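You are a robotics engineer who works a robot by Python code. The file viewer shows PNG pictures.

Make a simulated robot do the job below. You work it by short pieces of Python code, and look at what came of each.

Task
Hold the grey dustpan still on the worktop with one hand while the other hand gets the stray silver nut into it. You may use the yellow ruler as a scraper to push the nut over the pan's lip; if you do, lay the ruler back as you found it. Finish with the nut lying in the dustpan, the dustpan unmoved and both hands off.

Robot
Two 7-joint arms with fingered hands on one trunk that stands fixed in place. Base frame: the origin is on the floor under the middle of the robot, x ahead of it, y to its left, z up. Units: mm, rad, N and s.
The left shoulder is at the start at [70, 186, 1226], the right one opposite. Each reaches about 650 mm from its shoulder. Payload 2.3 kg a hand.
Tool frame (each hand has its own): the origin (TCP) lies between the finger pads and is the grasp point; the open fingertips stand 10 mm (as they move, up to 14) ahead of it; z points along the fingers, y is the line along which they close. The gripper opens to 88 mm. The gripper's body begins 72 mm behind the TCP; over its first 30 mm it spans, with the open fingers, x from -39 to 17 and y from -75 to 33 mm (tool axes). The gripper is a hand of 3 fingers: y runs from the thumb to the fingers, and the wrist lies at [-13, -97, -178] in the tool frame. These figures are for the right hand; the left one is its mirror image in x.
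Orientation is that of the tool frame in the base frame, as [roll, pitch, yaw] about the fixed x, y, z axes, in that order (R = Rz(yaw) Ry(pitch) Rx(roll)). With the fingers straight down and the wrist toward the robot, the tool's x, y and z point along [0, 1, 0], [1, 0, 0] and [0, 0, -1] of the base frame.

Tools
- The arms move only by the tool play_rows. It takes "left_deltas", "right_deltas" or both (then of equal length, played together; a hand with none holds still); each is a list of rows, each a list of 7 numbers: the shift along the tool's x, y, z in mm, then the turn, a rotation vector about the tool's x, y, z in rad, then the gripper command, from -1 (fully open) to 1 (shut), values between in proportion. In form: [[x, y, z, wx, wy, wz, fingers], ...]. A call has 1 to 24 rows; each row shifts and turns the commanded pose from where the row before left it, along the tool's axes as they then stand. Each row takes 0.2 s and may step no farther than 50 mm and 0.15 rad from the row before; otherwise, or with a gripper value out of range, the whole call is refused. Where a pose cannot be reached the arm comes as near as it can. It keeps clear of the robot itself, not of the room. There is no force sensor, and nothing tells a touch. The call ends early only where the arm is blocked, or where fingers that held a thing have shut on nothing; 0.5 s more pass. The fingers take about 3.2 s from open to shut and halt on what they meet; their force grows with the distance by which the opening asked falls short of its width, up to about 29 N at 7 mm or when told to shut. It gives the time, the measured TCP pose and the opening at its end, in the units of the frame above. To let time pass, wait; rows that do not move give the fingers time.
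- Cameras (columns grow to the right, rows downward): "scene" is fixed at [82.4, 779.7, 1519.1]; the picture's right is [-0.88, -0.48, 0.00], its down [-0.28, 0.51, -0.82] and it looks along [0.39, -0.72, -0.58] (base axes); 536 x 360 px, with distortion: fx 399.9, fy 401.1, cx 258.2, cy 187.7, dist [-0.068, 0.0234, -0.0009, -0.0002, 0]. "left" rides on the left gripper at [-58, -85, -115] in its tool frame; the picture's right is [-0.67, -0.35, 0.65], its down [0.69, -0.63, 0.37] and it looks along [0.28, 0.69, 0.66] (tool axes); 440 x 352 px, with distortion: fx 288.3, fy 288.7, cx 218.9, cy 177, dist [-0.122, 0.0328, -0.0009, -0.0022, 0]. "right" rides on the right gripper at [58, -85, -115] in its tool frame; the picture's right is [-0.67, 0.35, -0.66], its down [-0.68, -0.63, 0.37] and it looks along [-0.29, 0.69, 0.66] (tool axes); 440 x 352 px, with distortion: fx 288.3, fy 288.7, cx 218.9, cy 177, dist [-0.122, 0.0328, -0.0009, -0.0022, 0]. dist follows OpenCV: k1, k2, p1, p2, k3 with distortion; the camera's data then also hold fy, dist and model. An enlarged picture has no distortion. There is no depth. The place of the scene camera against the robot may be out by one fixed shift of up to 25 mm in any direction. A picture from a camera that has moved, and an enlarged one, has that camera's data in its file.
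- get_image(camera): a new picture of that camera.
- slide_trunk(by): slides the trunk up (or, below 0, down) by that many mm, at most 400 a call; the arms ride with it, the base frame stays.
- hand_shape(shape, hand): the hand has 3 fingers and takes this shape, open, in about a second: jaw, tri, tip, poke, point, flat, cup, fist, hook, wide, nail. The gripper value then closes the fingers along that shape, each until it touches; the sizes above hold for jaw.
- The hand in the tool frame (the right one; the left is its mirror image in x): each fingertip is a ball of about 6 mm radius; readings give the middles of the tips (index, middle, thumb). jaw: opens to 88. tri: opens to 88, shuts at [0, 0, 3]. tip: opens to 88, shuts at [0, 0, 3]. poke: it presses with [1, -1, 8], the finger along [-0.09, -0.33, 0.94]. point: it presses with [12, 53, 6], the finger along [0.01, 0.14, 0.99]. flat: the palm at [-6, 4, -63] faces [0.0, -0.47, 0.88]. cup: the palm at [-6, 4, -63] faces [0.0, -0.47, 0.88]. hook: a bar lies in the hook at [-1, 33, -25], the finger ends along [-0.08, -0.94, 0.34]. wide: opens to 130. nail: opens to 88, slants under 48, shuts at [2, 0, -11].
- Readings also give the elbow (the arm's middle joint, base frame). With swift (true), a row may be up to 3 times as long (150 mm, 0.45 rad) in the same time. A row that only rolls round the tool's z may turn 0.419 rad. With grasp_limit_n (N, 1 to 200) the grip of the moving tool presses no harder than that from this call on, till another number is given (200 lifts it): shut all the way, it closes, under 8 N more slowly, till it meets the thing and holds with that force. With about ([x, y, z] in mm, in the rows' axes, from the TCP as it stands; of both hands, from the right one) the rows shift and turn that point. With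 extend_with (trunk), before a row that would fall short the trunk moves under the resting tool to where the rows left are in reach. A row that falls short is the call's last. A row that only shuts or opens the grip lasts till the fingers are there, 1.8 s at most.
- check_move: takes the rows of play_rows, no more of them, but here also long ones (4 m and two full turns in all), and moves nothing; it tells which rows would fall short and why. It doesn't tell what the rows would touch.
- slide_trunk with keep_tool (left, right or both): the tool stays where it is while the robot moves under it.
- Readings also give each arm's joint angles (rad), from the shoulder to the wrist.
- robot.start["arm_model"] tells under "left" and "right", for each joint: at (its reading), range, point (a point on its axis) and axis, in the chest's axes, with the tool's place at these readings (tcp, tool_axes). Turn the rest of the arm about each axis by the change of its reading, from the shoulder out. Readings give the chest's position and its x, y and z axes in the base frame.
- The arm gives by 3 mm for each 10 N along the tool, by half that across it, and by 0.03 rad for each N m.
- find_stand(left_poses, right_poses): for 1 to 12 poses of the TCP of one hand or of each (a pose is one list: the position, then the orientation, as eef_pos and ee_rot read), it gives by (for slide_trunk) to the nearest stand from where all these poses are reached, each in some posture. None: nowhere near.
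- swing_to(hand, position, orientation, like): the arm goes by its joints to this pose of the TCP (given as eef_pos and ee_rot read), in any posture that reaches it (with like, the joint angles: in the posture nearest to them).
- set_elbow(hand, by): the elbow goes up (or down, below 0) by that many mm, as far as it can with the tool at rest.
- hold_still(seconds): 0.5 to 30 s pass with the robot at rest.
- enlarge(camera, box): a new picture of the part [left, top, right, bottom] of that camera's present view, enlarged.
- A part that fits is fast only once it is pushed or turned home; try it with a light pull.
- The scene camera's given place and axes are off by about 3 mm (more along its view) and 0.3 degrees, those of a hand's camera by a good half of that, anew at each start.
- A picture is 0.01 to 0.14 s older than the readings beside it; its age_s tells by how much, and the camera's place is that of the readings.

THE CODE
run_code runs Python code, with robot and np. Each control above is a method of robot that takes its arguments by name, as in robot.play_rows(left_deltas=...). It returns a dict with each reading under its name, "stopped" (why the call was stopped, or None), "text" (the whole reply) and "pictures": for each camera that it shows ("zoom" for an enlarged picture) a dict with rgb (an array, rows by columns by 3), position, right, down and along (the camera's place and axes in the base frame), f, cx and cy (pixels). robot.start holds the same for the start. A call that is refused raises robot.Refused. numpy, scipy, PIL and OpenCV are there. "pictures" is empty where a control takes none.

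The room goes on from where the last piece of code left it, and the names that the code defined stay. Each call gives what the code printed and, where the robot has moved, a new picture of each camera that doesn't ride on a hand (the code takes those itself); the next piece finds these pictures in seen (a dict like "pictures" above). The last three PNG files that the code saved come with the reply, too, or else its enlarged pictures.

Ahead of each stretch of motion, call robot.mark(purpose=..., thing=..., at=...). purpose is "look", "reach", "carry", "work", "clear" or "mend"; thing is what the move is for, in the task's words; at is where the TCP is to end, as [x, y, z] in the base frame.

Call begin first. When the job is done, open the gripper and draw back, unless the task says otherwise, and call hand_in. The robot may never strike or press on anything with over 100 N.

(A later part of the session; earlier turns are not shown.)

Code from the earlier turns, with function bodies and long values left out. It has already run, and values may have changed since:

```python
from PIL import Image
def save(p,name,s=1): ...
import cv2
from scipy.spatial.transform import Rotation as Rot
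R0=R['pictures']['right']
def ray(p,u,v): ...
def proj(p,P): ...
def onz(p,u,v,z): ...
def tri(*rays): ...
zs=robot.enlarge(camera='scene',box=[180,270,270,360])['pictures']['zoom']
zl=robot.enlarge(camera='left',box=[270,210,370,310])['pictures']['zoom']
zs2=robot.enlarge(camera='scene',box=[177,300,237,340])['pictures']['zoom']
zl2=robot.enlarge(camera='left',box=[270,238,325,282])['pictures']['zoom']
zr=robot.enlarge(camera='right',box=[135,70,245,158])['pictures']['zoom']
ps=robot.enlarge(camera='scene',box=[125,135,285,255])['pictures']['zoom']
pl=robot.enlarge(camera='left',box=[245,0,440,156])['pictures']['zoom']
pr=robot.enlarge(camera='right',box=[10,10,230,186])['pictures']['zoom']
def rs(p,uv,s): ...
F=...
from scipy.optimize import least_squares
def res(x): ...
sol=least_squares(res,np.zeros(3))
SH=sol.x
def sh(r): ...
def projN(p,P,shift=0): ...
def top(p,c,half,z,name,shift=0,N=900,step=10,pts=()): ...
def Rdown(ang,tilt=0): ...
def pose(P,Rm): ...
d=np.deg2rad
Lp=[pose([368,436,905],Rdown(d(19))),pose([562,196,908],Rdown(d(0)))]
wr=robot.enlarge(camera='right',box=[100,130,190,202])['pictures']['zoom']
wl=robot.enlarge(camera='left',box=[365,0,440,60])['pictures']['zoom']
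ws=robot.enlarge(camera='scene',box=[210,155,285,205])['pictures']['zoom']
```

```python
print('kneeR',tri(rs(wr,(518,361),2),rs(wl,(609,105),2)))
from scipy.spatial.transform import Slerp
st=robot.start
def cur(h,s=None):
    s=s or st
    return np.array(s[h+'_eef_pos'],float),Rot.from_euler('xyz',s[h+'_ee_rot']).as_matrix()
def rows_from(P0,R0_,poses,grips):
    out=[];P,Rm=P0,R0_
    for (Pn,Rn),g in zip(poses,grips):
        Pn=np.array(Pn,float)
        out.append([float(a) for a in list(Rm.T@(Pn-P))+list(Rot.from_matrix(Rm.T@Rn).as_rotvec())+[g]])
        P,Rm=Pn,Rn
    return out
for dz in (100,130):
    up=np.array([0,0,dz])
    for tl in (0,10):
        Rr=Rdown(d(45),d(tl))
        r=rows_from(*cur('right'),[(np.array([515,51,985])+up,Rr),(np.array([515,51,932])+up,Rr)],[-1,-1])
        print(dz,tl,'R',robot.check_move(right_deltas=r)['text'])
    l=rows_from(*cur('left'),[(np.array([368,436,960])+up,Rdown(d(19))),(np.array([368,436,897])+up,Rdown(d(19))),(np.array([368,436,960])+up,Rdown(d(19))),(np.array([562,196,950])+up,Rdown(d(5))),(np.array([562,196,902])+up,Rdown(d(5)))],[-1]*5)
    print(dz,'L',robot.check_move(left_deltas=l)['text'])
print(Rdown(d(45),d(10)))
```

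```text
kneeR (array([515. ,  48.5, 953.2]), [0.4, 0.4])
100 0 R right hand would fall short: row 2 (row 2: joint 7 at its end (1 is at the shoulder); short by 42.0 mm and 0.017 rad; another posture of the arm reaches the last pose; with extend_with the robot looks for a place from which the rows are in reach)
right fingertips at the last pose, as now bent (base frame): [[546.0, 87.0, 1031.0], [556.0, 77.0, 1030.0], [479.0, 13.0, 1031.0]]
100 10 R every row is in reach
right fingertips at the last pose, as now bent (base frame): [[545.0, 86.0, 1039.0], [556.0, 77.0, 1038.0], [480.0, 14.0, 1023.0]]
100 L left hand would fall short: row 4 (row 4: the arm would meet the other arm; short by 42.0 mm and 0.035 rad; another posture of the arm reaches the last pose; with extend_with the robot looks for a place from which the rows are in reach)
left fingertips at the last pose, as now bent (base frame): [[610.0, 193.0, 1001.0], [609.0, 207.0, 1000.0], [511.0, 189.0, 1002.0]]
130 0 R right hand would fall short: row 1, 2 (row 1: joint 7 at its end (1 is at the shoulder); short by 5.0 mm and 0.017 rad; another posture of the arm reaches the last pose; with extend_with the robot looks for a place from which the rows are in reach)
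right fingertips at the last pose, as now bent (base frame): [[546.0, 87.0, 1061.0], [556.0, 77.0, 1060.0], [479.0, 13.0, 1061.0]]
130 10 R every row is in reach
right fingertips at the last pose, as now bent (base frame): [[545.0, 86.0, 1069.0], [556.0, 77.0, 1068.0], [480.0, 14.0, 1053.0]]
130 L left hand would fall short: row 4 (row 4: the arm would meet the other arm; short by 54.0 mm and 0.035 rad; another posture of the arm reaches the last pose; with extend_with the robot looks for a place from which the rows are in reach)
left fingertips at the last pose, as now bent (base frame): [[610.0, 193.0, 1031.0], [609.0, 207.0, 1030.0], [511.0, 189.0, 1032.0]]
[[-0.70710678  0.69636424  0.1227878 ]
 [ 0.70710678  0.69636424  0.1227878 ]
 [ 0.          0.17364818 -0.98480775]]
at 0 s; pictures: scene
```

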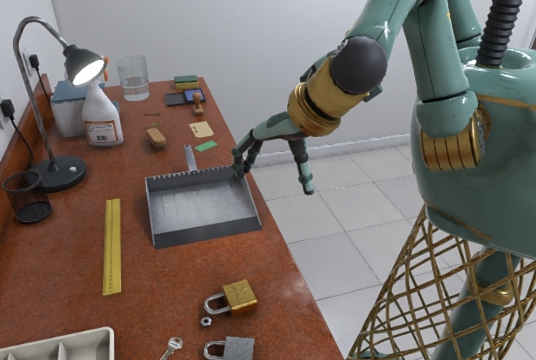

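```python
AM=robot.start['arm_model']
def fk(h,q):
    m=AM[h];T=np.eye(4);pts=[]
    for i in range(7):
        a=np.array(m['axis'][i]);a=a/np.linalg.norm(a);p=np.array(m['point'][i])
        pts.append(T[:3,:3]@p+T[:3,3])
        Ri=Rot.from_rotvec(a*(q[i]-m['at'][i])).as_matrix();Ti=np.eye(4);Ti[:3,:3]=Ri;Ti[:3,3]=p-Ri@p
        T=T@Ti
    return T[:3,:3]@np.array(m['tcp'])+T[:3,3],T[:3,:3]@np.array(m['tool_axes']).T,np.array(pts)
def track(h,q,poses,chest):
    q=np.array(q,float);out=[]
    for Pg,Rg in poses:
        Pg=np.array(Pg,float)-chest
        for it in range(400):
            P,Rm,_=fk(h,q);e=np.r_[(Pg-P)/200,Rot.from_matrix(Rg@Rm.T).as_rotvec()]
            n=np.linalg.norm(e)
            if n<1e-4:break
            e*=min(1,.03/n);J=np.zeros((6,7))
            for j in range(7):
                q2=q.copy();q2[j]+=1e-4;P2,R2,_=fk(h,q2);J[:,j]=np.r_[(P2-P)/200,Rot.from_matrix(R2@Rm.T).as_rotvec()]/1e-4
            q+=J.T@np.linalg.solve(J@J.T+1e-3*np.eye(6),e)
        pts=fk(h,q)[2]+chest
        print(h,q.round(2),'err',round(n,3),'elbow',pts[3].round(),'wrist',pts[5].round())
    return q
ch=np.array(st['chest position'])
for dz in (100,):
  for tl in (5,12,20):
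    print(dz,tl);track('right',st['right_joint angles'],[([515,49,985],Rdown(d(45),d(tl))),([515,49,936],Rdown(d(45),d(tl)))],ch-[0,0,dz])
  track('left',st['left_joint angles'],[([368,436,897],Rdown(d(19))),([555,200,902],Rdown(d(19))),([555,200,902],Rdown(d(0))),([555,200,902],Rdown(d(-20))),([555,200,902],Rdown(d(-35)))],ch-[0,0,dz])
up=np.array([0,0,100])
for yaw in (10,-5,-20):
    Rr=Rdown(d(45),d(15))
    r=rows_from(*cur('right'),[(np.array([515,49,985])+up,Rr)]+[(np.array([515,49,936])+up,Rr)]*4,[-1]*5)
    l=rows_from(*cur('left'),[(np.array([368,436,960])+up,Rdown(d(19))),(np.array([368,436,897])+up,Rdown(d(19))),(np.array([368,436,960])+up,Rdown(d(19))),(np.array([555,200,950])+up,Rdown(d(yaw))),(np.array([555,200,902])+up,Rdown(d(yaw)))],[-1]*5)
    print(yaw,robot.check_move(left_deltas=l,right_deltas=r)['text'])
```

```text
100 5
right [ 1.82  0.1   1.22  1.06  1.85  0.69 -2.99] err 0.0 elbow [ 295. -188. 1177.] wrist [ 445.  -39. 1154.]
right [ 1.73  0.09  1.15  1.07  1.78  0.58 -2.95] err 0.0 elbow [ 299. -186. 1153.] wrist [ 445.  -39. 1105.]
100 12
right [ 1.88  0.18  1.1   1.25  1.75  0.46 -2.81] err 0.0 elbow [ 292. -207. 1186.] wrist [ 431.  -53. 1139.]
right [ 1.79  0.14  1.    1.24  1.63  0.33 -2.7 ] err 0.0 elbow [ 297. -200. 1166.] wrist [ 431.  -53. 1090.]
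100 20
right [ 2.05  0.12  0.75  1.41  1.05  0.07 -1.87] err 0.0 elbow [ 282. -199. 1217.] wrist [ 417.  -67. 1119.]
right [ 1.79  0.21  0.94  1.37  0.82  0.2  -1.91] err 0.0 elbow [ 296. -215. 1164.] wrist [ 417.  -67. 1070.]
left [ 2.1   0.28 -0.89  1.8  -1.15  0.8   1.12] err 0.0 elbow [ 263.  266. 1224.] wrist [ 272.  416. 1075.]
left [ 1.99  0.14  0.25  1.18 -1.23 -0.44  1.27] err 0.0 elbow [ 287.  212. 1200.] wrist [ 459.  180. 1080.]
left [ 1.95  0.35  0.45  1.18 -1.23 -0.37  0.76] err 0.0 elbow [ 281.  254. 1190.] wrist [ 458.  213. 1080.]
left [ 1.77  0.55  0.87  1.04 -1.06 -0.52 -0.03] err 0.0 elbow [ 274.  290. 1153.] wrist [ 468.  245. 1080.]
left [ 1.61  0.55  1.14  0.81 -0.9  -0.74 -0.59] err 0.0 elbow [ 277.  288. 1127.] wrist [ 483.  266. 1080.]
10 every row is in reach
left fingertips at the last pose, as now bent (base frame): [[603.0, 201.0, 1001.0], [601.0, 215.0, 1000.0], [504.0, 189.0, 1002.0]]
right fingertips at the last pose, as now bent (base frame): [[545.0, 84.0, 1047.0], [556.0, 75.0, 1047.0], [481.0, 12.0, 1023.0]]
-5 every row is in reach
left fingertips at the last pose, as now bent (base frame): [[602.0, 188.0, 1001.0], [604.0, 202.0, 1000.0], [504.0, 202.0, 1002.0]]
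right fingertips at the last pose, as now bent (base frame): [[545.0, 84.0, 1047.0], [556.0, 75.0, 1047.0], [481.0, 12.0, 1023.0]]
-20 every row is in reach
left fingertips at the last pose, as now bent (base frame): [[598.0, 176.0, 1001.0], [603.0, 189.0, 1000.0], [506.0, 215.0, 1002.0]]
right fingertips at the last pose, as now bent (base frame): [[545.0, 84.0, 1047.0], [556.0, 75.0, 1047.0], [481.0, 12.0, 1023.0]]
at 0 s; pictures: scene
```

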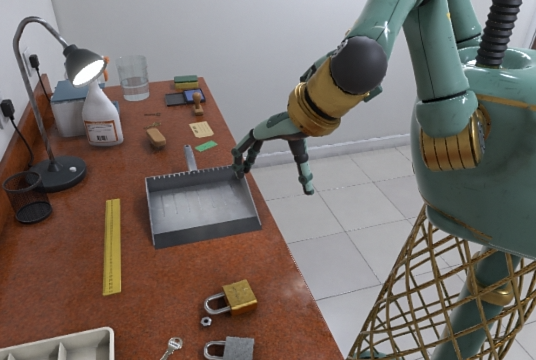

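```python
def show(s):
    for k in ['t','stopped','left_eef_pos','left_ee_rot','left_gripper_width','left_fingertips','left_joint angles','right_eef_pos','right_ee_rot','right_gripper_width','right_fingertips','right_joint angles','chest position']: print(k,s.get(k))
def ease(n):
    t=np.arange(1,n+1)/n;return 0.5-0.5*np.cos(np.pi*t)
def bez(C,t):
    C=[np.array(c,float) for c in C]
    while len(C)>1: C=[(1-t)*a+t*b for a,b in zip(C[:-1],C[1:])]
    return C[0]
def curve(P0,Ra,ctrl,Rb,n,g0,g1):
    sl=Slerp([0,1],Rot.from_matrix([Ra,Rb]));ts=np.clip(ease(n),0,1)
    poses=[(bez([P0]+list(ctrl),t),sl(t).as_matrix()) for t in ts]
    gs=[float(g0+(g1-g0)*min(1,(i+1)/(0.8*n))) for i in range(n)]
    return rows_from(P0,Ra,poses,gs)
RR=Rdown(d(44.7),d(12));RL=Rdown(d(19))
GR=np.array([515.,48.5,937]);preR=GR-RR[:,2]*50
preL=np.array([368.4,436.4,950.])
robot.mark(purpose='reach',thing='grey dustpan (right hand) and silver nut (left hand)',at=preR.tolist())
st=robot.slide_trunk(by=-100);show(st)
st=robot.hand_shape(shape='nail',hand='left')
Pr,Rr=cur('right');Pl,Rl=cur('left')
r=curve(Pr,Rr,[preR-RR[:,2]*70,preR],RR,13,-1,0.15)
l=curve(Pl,Rl,[preL+[0,0,70],preL],RL,13,-1,0.36)
c=robot.check_move(left_deltas=l,right_deltas=r)['text'];print(c)
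if c.startswith('every'):
    st=robot.play_rows(left_deltas=l,right_deltas=r);show(st)
    L1=robot.get_image(camera='left')['pictures']['left'];R1=robot.get_image(camera='right')['pictures']['right']
    save(L1,'l.png',2.5);save(R1,'r.png',2.5)
```

```text
t 1.8
stopped None
left_eef_pos [275.3, 362.7, 1095.8]
left_ee_rot [-3.139, 0.003, 1.573]
left_gripper_width 87.6
left_fingertips [[-5.5, 49.1, 1.8], [8.9, 49.8, 3.5], [-0.3, -49.5, 1.1]]
left_joint angles [2.714, -0.175, -1.414, 2.089, -1.977, 1.285, 1.325]
right_eef_pos [327.2, 34.5, 1080.3]
right_ee_rot [-3.14, 0.0, 1.573]
right_gripper_width 87.6
right_fingertips [[5.3, 49.4, 1.2], [-8.8, 50.4, 2.7], [-0.1, -50.1, 1.4]]
right_joint angles [2.662, 0.052, 1.229, 1.916, 1.915, 1.147, -1.431]
chest position [3.4, 0.1, 1127.1]
every row is in reach
left fingertips at the last pose, as now bent (base frame): [[414.0, 449.0, 949.0], [363.0, 441.0, 987.0], [321.0, 419.0, 949.0]]
right fingertips at the last pose, as now bent (base frame): [[537.0, 78.0, 994.0], [547.0, 69.0, 994.0], [471.0, 6.0, 975.0]]
t 6.5
stopped None
left_eef_pos [368.1, 434.5, 951.9]
left_ee_rot [3.139, -0.001, 1.895]
left_gripper_width 28.2
left_fingertips [[-1.1, 20.2, -11.2], [6.4, -2.6, -40.0], [-1.1, -19.9, -13.1]]
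left_joint angles [2.25, 0.162, -1.03, 1.859, -1.339, 0.86, 1.297]
right_eef_pos [506.0, 39.9, 985.0]
right_ee_rot [2.932, 0.003, 2.351]
right_gripper_width 37.5
right_fingertips [[4.7, 23.9, 3.3], [-8.2, 24.7, 2.5], [-0.2, -25.6, 1.5]]
right_joint angles [1.932, 0.251, 1.08, 1.403, 1.604, 0.45, -2.639]
chest position [5.7, 2.9, 1125.8]
at 7 s; pictures: scene, l.png, r.png
```

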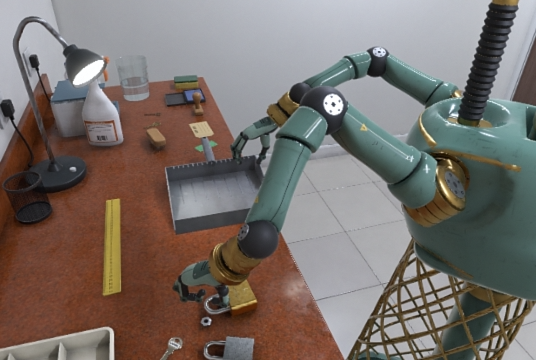

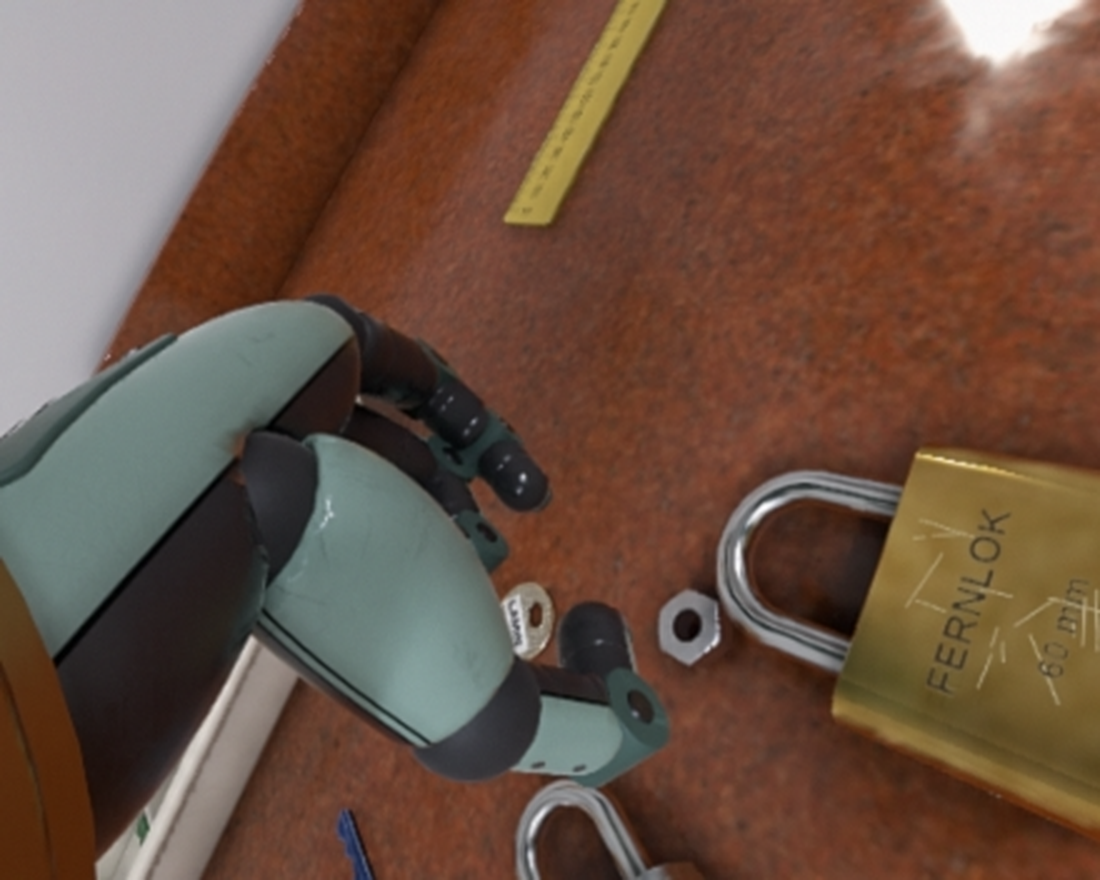

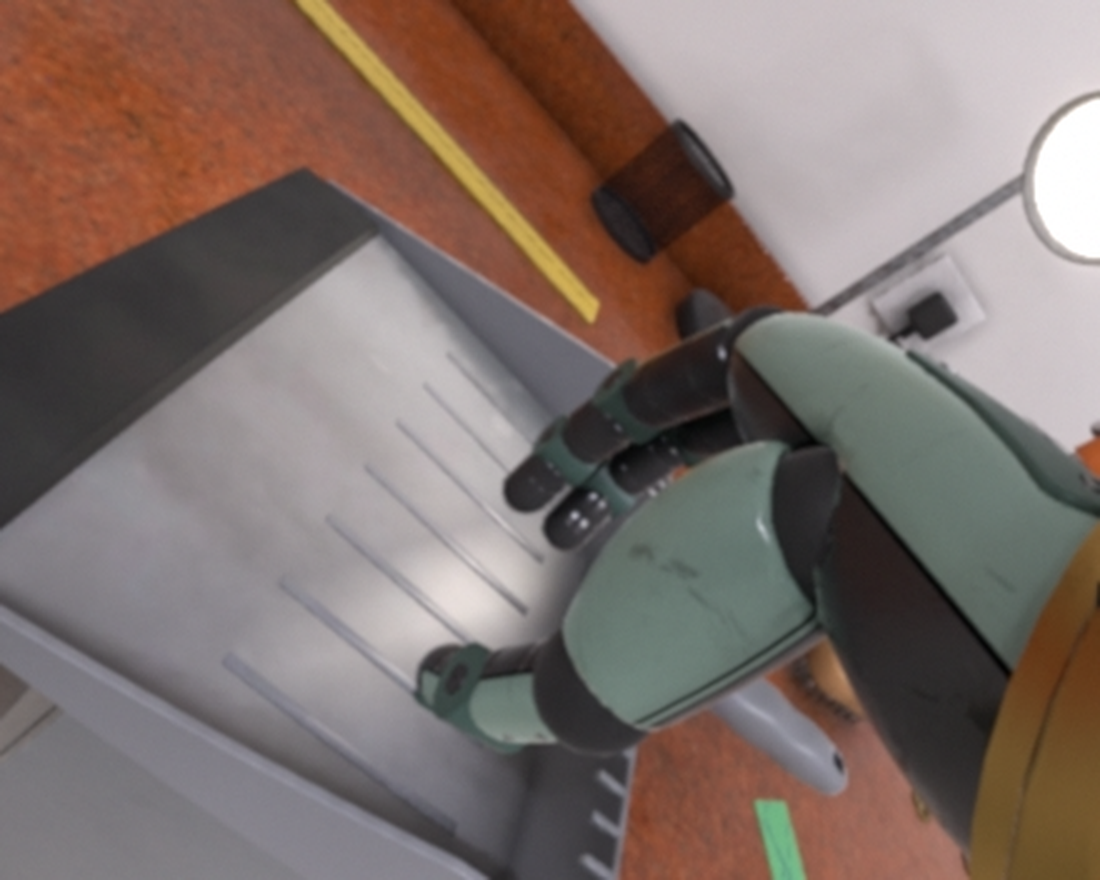

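```python
print(st['text'])
S1=robot.get_image(camera='scene')['pictures']['scene']
ps1=robot.enlarge(camera='scene',box=[135,115,315,245])['pictures']['zoom']
pr1=robot.enlarge(camera='right',box=[0,50,370,346])['pictures']['zoom']
save(S1,'s.png',2.5);save(ps1,'zs.png',2.5);save(pr1,'zr.png',2.5)
for nm,uv,z in [('lipL',(305,168),899.5),('rib1f',(448,355),905),('rib4f',(367,466),905),('rib7f',(228,659),905.5),('rib7b',(455,830),907),('rib4b',(526,611),906.5),('ruler',(592,323),903.5)]:
    o,r=rs(R1,uv,2.5);print(nm,(o+r*(z-o[2])/r[2]).round(1))
```

```text
t: 6.5
left_eef_pos: [368.1, 434.5, 951.9]
left_ee_rot: [3.139, -0.001, 1.895]
left_gripper_width: 28.2
left_shape: nail
left_fingertips: [[-1.1, 20.2, -11.2], [6.4, -2.6, -40.0], [-1.1, -19.9, -13.1]]
left_joint angles: [2.25, 0.162, -1.03, 1.859, -1.339, 0.86, 1.297]
left_elbow: [252.2, 242.2, 1253.7]
right_eef_pos: [506.0, 39.9, 985.0]
right_ee_rot: [2.932, 0.003, 2.351]
right_gripper_width: 37.5
right_shape: jaw
right_fingertips: [[4.7, 23.9, 3.3], [-8.2, 24.7, 2.5], [-0.2, -25.6, 1.5]]
right_joint angles: [1.932, 0.251, 1.08, 1.403, 1.604, 0.45, -2.639]
right_elbow: [284.2, -221.2, 1196.6]
left joints allow a turn about the tool's z of: [1.571, -0.698]
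right joints allow a turn about the tool's z of: [0.0, 0.0]
trunk travel left (down, up): [-684.0, 156.0]
chest position: [5.7, 2.9, 1125.8]
chest axes: [[1.0, 0.0, -0.0052], [0.0, 1.0, -0.0018], [0.0052, 0.0018, 1.0]]
lipL [563.8 274.1 899.5]
rib1f [613.7 175.6 905. ]
rib4f [549.7 113.3 905. ]
rib7f [485.6  51.3 905.5]
rib7b [541.7  -8.  907. ]
rib4b [606.   54.1 906.5]
ruler [771.1 239.  903.5]
at 7 s; pictures: s.png, zs.png, zr.png
```

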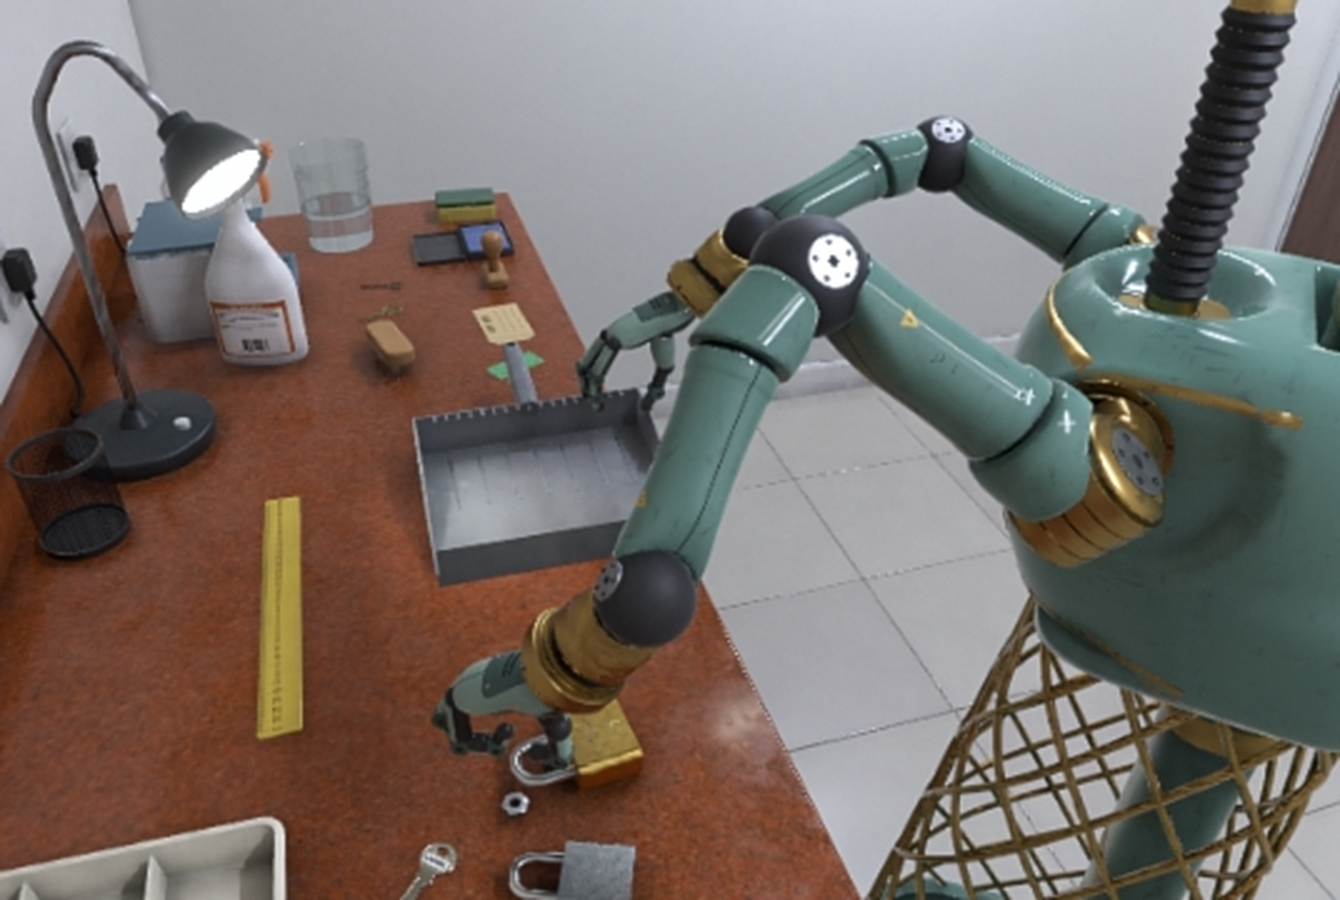

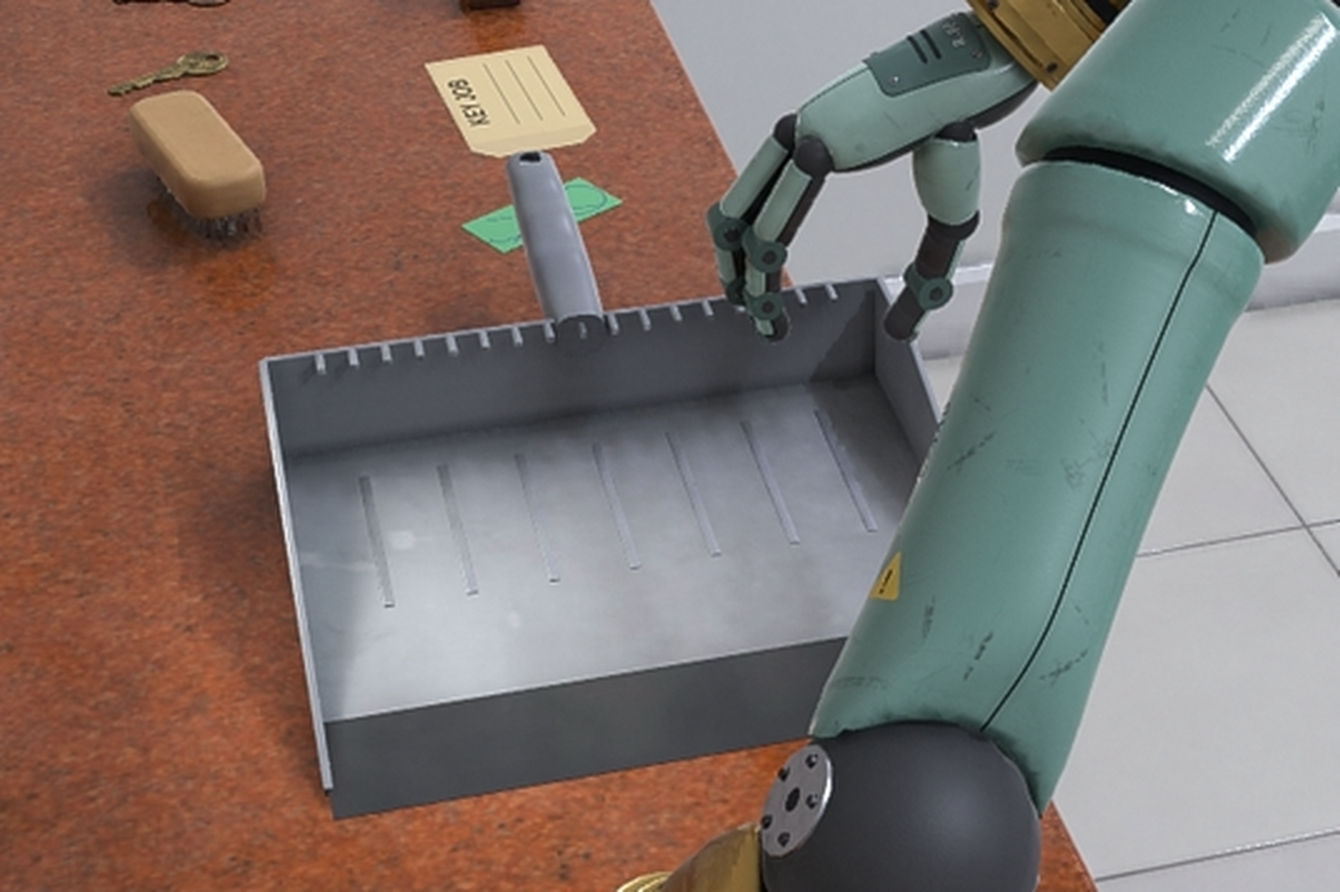

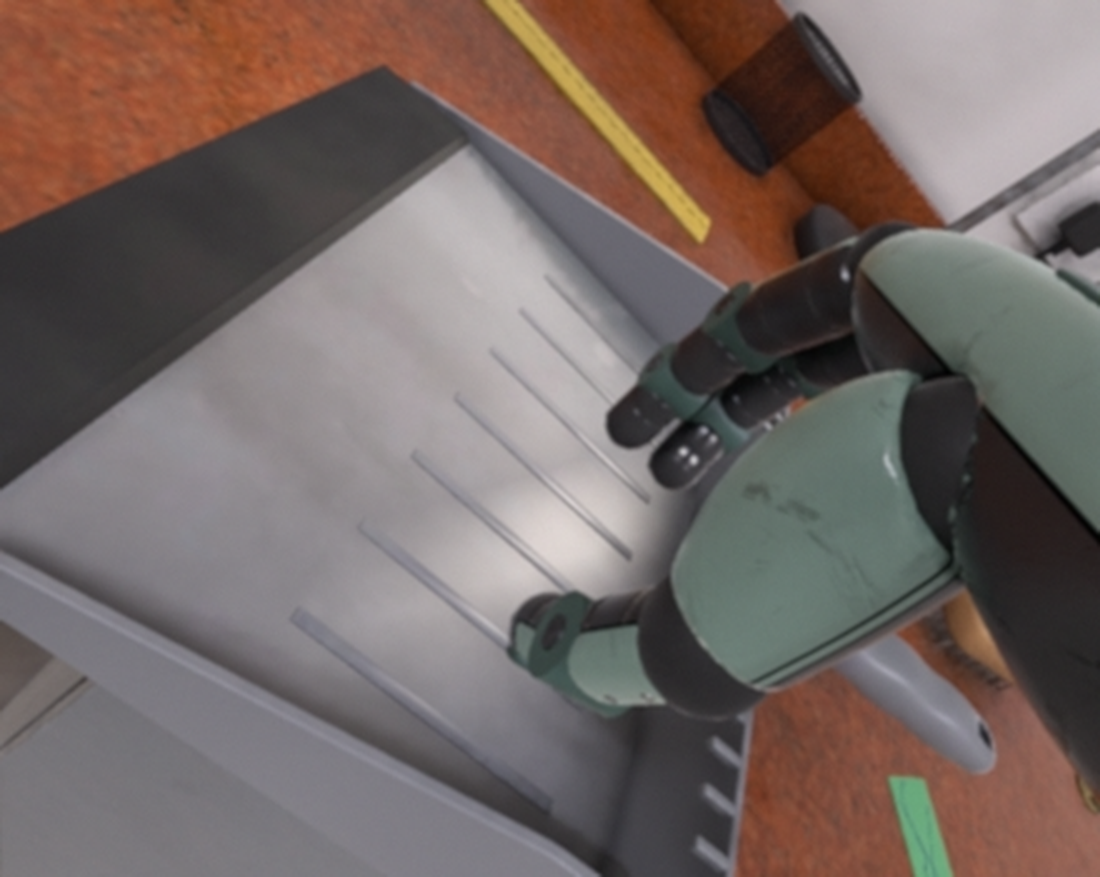

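```python
old={k:tri(sh(rs(ps,v[0],2.5)),rs(pl,v[1],2.5),rs(pr,v[2],2.5))[0] for k,v in F.items()}
F1={'lipL':[(335,819),(385,66)],'rib1f':[(390,605),(547,277)],'rib4f':[(635,568),(457,397)],'rib4b':[(598,444),(631,557)],'rib7f':[(872,529),(295,614)],'rib7b':[(817,411),(550,807)]}
A=[];B=[]
for k,v in F1.items():
    P,e=tri(sh(rs(ps1,v[0],2.5)),rs(pr1,v[1],2.5));print(k,P,e,(P-old[k]).round(1));A.append(old[k]);B.append(P)
P,e=tri(sh(rs(ps1,(531,157),2.5)),rs(pr1,(986,735),2.5));print('hole',P,e,P-[714.5,19.7,963.4])
A=np.array(A);B=np.array(B);a=A[:,:2]-A[:,:2].mean(0);b=B[:,:2]-B[:,:2].mean(0)
th=np.arctan2((a[:,0]*b[:,1]-a[:,1]*b[:,0]).sum(),(a*b).sum());Rz=Rot.from_rotvec([0,0,th]).as_matrix()
mv=lambda P:Rz@(np.array(P,float)-A.mean(0))+B.mean(0)
print(np.rad2deg(th),'knee',mv([515,48.5,953.2]),'sideR',mv([410,154.8,903.4]))
im=cv2.resize(R1['rgb'],None,fx=2.5,fy=2.5,interpolation=cv2.INTER_CUBIC)
for t in np.linspace(0.2,1,17):
    uv=(proj(R1,mv([410,154.8,903.4])*(1-t)+t*mv([515,48.5,953.2]))+.5)*2.5-.5;cv2.circle(im,tuple(int(round(x)) for x in uv),3,(255,0,0),-1)
Image.fromarray(im).save('r.png')
zl3=robot.enlarge(camera='left',box=[225,205,335,293])['pictures']['zoom']
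save(zl3,'zl.png',2);top(zl3,(368,436),25,906,'a.png',step=5)
```

```text
lipL [563.8 273.6 900.2] [0.0, 0.0] [ -9.8 -61.2   0.8]
rib1f [614.8 175.9 904.9] [0.0, 0.0] [-11.3 -62.    0.6]
rib4f [549.8 113.7 904.4] [0.3, 0.3] [-12.  -60.9  -0.3]
rib4b [606.2  53.6 905.9] [0.4, 0.4] [-13.3 -61.6  -0.5]
rib7f [484.5  51.3 905.4] [0.7, 0.7] [-12.6 -59.7  -0.2]
rib7b [542.2  -8.  905.9] [0.3, 0.3] [-13.2 -60.   -1.1]
hole [701.  -44.6 961.3] [0.9, 0.9] [-13.5 -64.3  -2.1]
-0.7771154113501569 knee [501.31161888 -11.61226954 953.08333333] sideR [397.76300304  96.10204779 903.28333333]
at 7 s; pictures: r.png, zl.png, a.png
```

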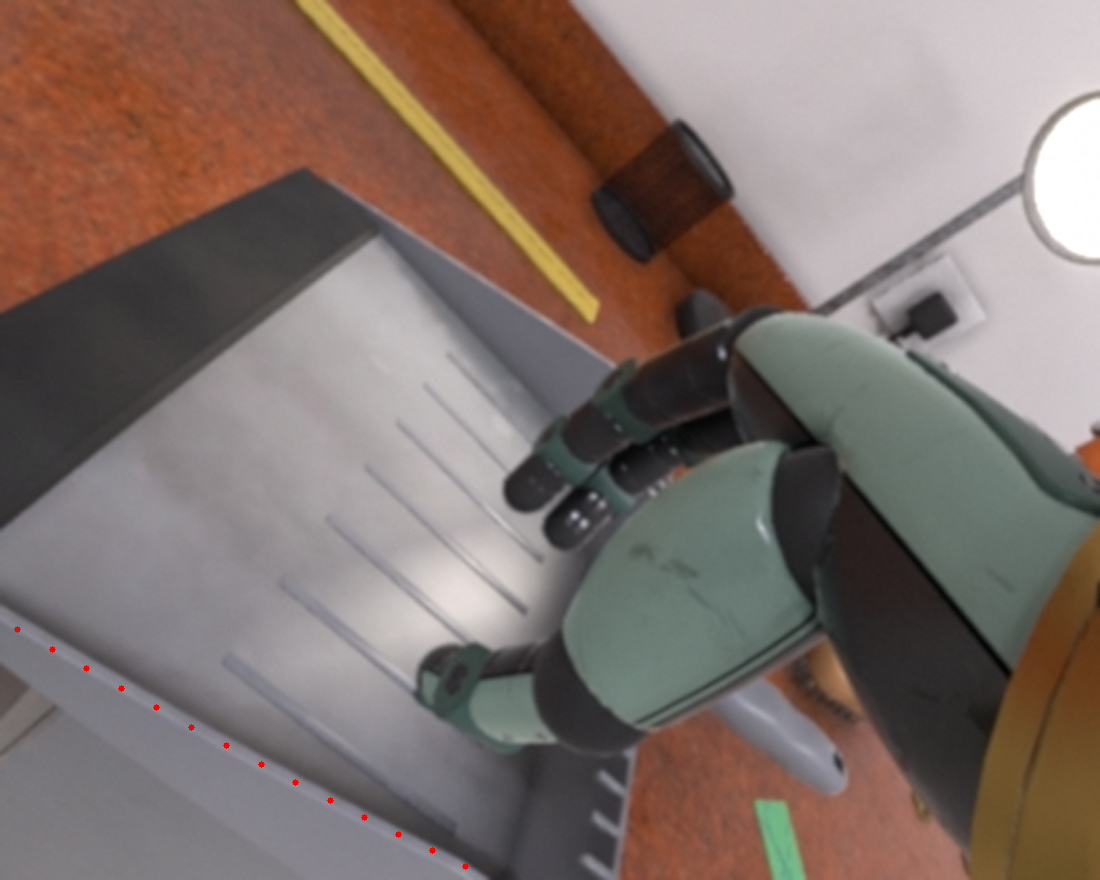

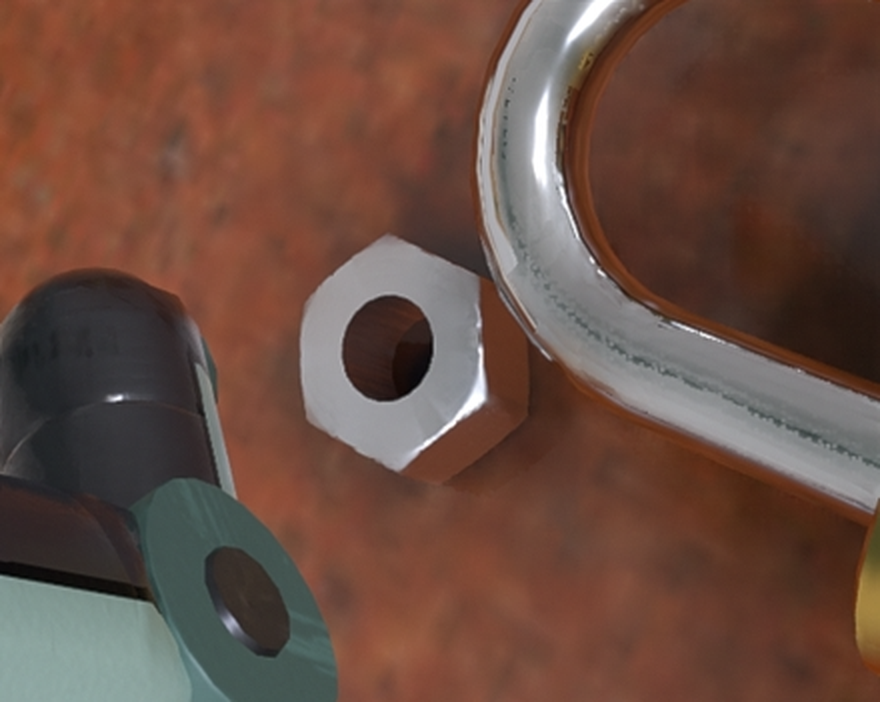

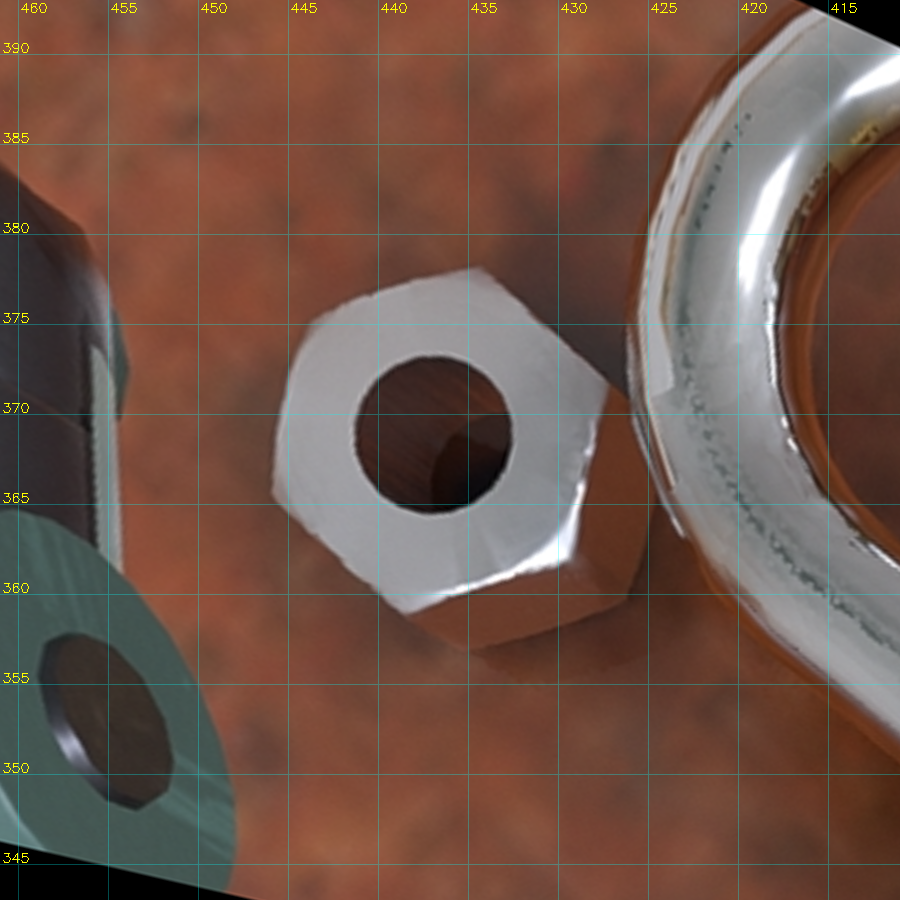

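```python
RR=Rdown(d(44.0),d(12));GR=np.array([501.6,-11.3,937.]);Pr,Rr=cur('right')
top_=GR-RR[:,2]*50
r=curve(Pr,Rr,[top_+[0,0,4],top_-[0,0,4],GR],RR,9,0.15,0.15)
nrm=np.array([np.cos(d(44)),np.sin(d(44)),0])
for t in ease(9):
    P=bez([Pr,top_+[0,0,4],top_-[0,0,4],GR],t);thb=P+RR@[0,-25.6,1.5];fi=P+RR@[0,24,3];print(round((thb-GR)@nrm),round(thb[2]),round((fi-GR)@nrm),round(fi[2]))
c=robot.check_move(right_deltas=r)['text'];print(c)
if c.startswith('every'):
    robot.mark(purpose='reach',thing='grey dustpan',at=GR.tolist())
    st=robot.play_rows(right_deltas=r);show(st)
    R2=robot.get_image(camera='right')['pictures']['right'];save(R2,'r.png',2.5)
    zr2=robot.enlarge(camera='right',box=[120,170,290,306])['pictures']['zoom'];save(zr2,'zr.png',2.5)
    zs4=robot.enlarge(camera='scene',box=[225,135,315,195])['pictures']['zoom'];save(zs4,'zs.png',2)
```

```text
10 979 59 987
-1 979 48 988
-14 979 35 988
-24 976 24 985
-30 969 19 978
-30 957 19 966
-28 944 21 953
-26 934 23 943
-25 930 24 939
every row is in reach
right fingertips at the last pose, as now bent (base frame): [[515.0, 10.0, 940.0], [526.0, 0.0, 940.0], [484.0, -27.0, 931.0]]
t 9.4
stopped None
left_eef_pos [368.1, 434.6, 951.6]
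left_ee_rot [3.141, -0.001, 1.895]
left_gripper_width 28.2
left_fingertips [[-1.1, 20.2, -11.2], [6.4, -2.6, -40.0], [-1.1, -19.9, -13.1]]
left_joint angles [2.248, 0.164, -1.03, 1.857, -1.34, 0.86, 1.299]
right_eef_pos [501.2, -10.5, 938.5]
right_ee_rot [2.931, 0.001, 2.34]
right_gripper_width 37.5
right_fingertips [[4.7, 23.9, 3.3], [-8.2, 24.7, 2.5], [-0.2, -25.6, 1.5]]
right_joint angles [1.862, 0.414, 0.986, 1.529, 1.389, 0.323, -2.541]
chest position [5.8, 2.5, 1125.8]
at 9 s; pictures: scene, r.png, zr.png, zs.png
```

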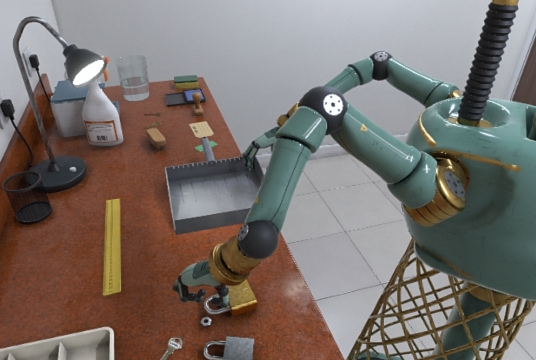

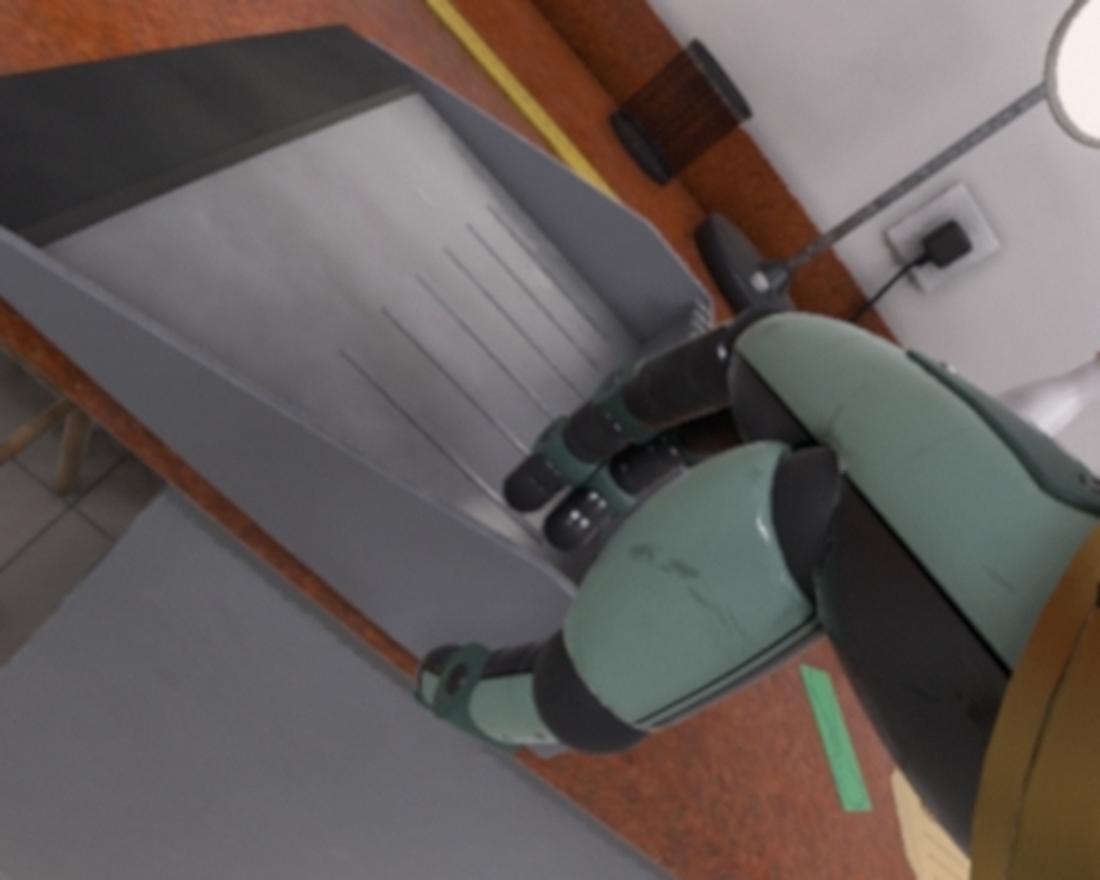

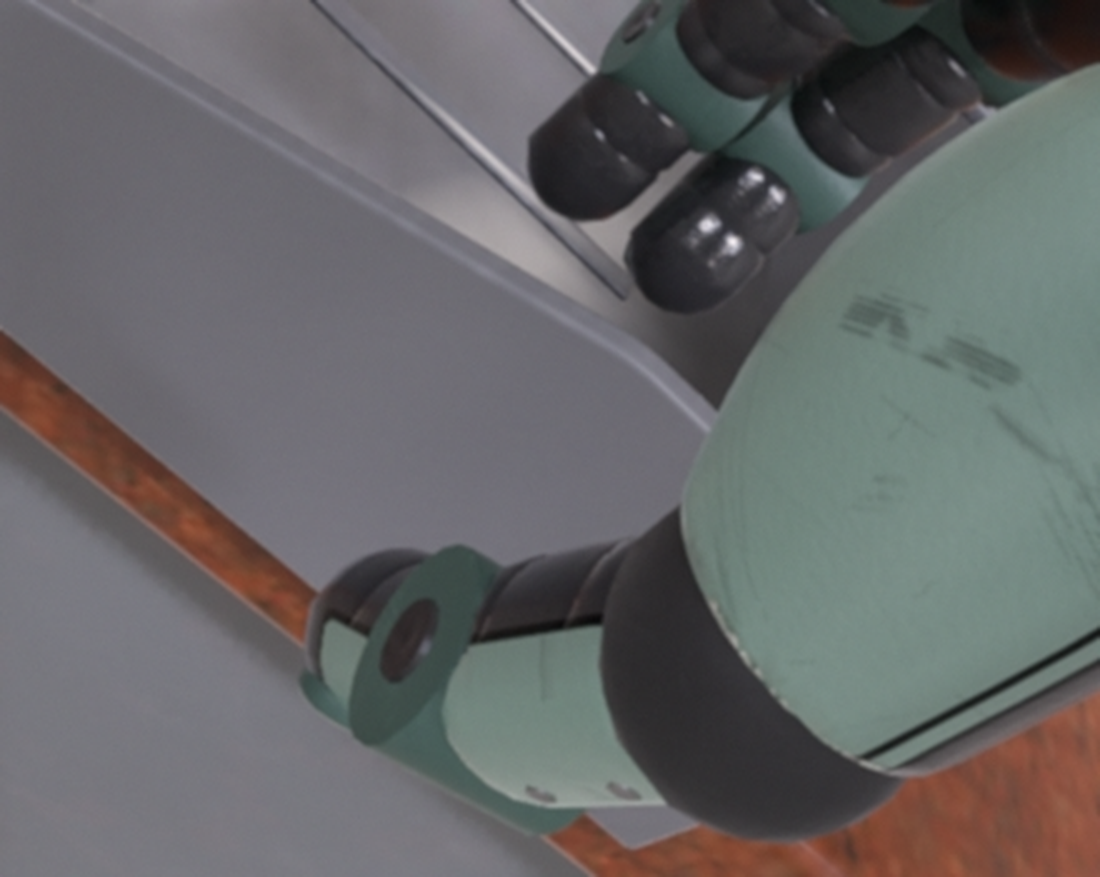

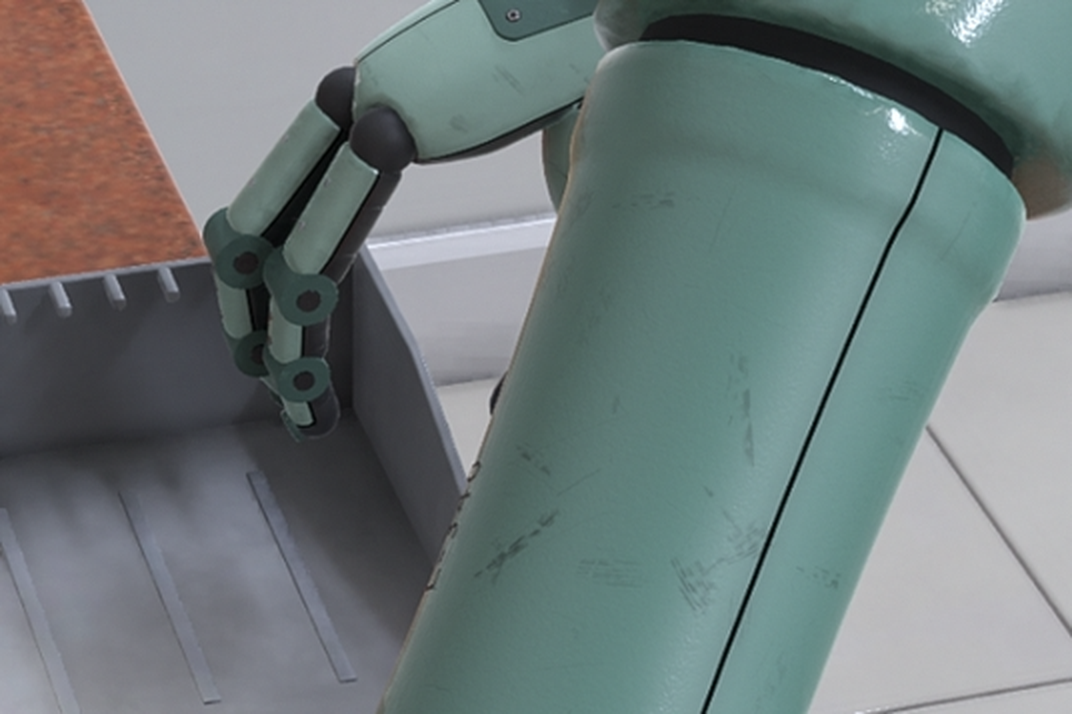

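```python
Pr,Rr=cur('right')
K,e=tri(rs(zr2,(640,352),2.5),sh(rs(zs4,(413,341),2)));print('knee',K,e,'lateral off from TCP',(K-Pr)@nrm)
print('nut',tri(sh(rs(zs2,(519,373),2)),rs(zl3,(387.5,348),2)))
print('nut bottom corner',tri(sh(rs(zs2,(492,500),2)),rs(zl3,(441,484),2)))
# own fingertips in the scene camera, as a check of its shift
zs5=robot.enlarge(camera='scene',box=[160,270,250,330])['pictures']['zoom']
Pl,Rl=cur('left');im=cv2.resize(zs5['rgb'],None,fx=2,fy=2,interpolation=cv2.INTER_CUBIC)
for f in st['left_fingertips']:
    W=Pl+Rl@f;uv=(proj(zs5,W-SH)+.5)*2-.5;rad=6*2*zs5['f']/((W-SH-zs5['position'])@zs5['along']);cv2.circle(im,tuple(int(round(x)) for x in uv),int(rad),(255,255,0),1)
Image.fromarray(im).save('zs.png')
zl4=robot.enlarge(camera='left',box=[170,160,330,288])['pictures']['zoom'];im=cv2.resize(zl4['rgb'],None,fx=2.5,fy=2.5,interpolation=cv2.INTER_CUBIC)
for f in st['left_fingertips']:
    W=Pl+Rl@f;uv=(proj(zl4,W)+.5)*2.5-.5;rad=6*2.5*zl4['f']/((W-zl4['position'])@zl4['along']);cv2.circle(im,tuple(int(round(x)) for x in uv),int(rad),(255,255,0),1)
Image.fromarray(im).save('zl.png')
```

```text
knee [502.  -13.2 949.7] [0.6, 0.6] lateral off from TCP -1.300105759968363
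nut (array([368.5, 436.8, 905.9]), [0.3, 0.3])
nut bottom corner (array([364.7, 443.2, 892.2]), [3.5, 3.5])
at 9 s; pictures: zs.png, zl.png
```

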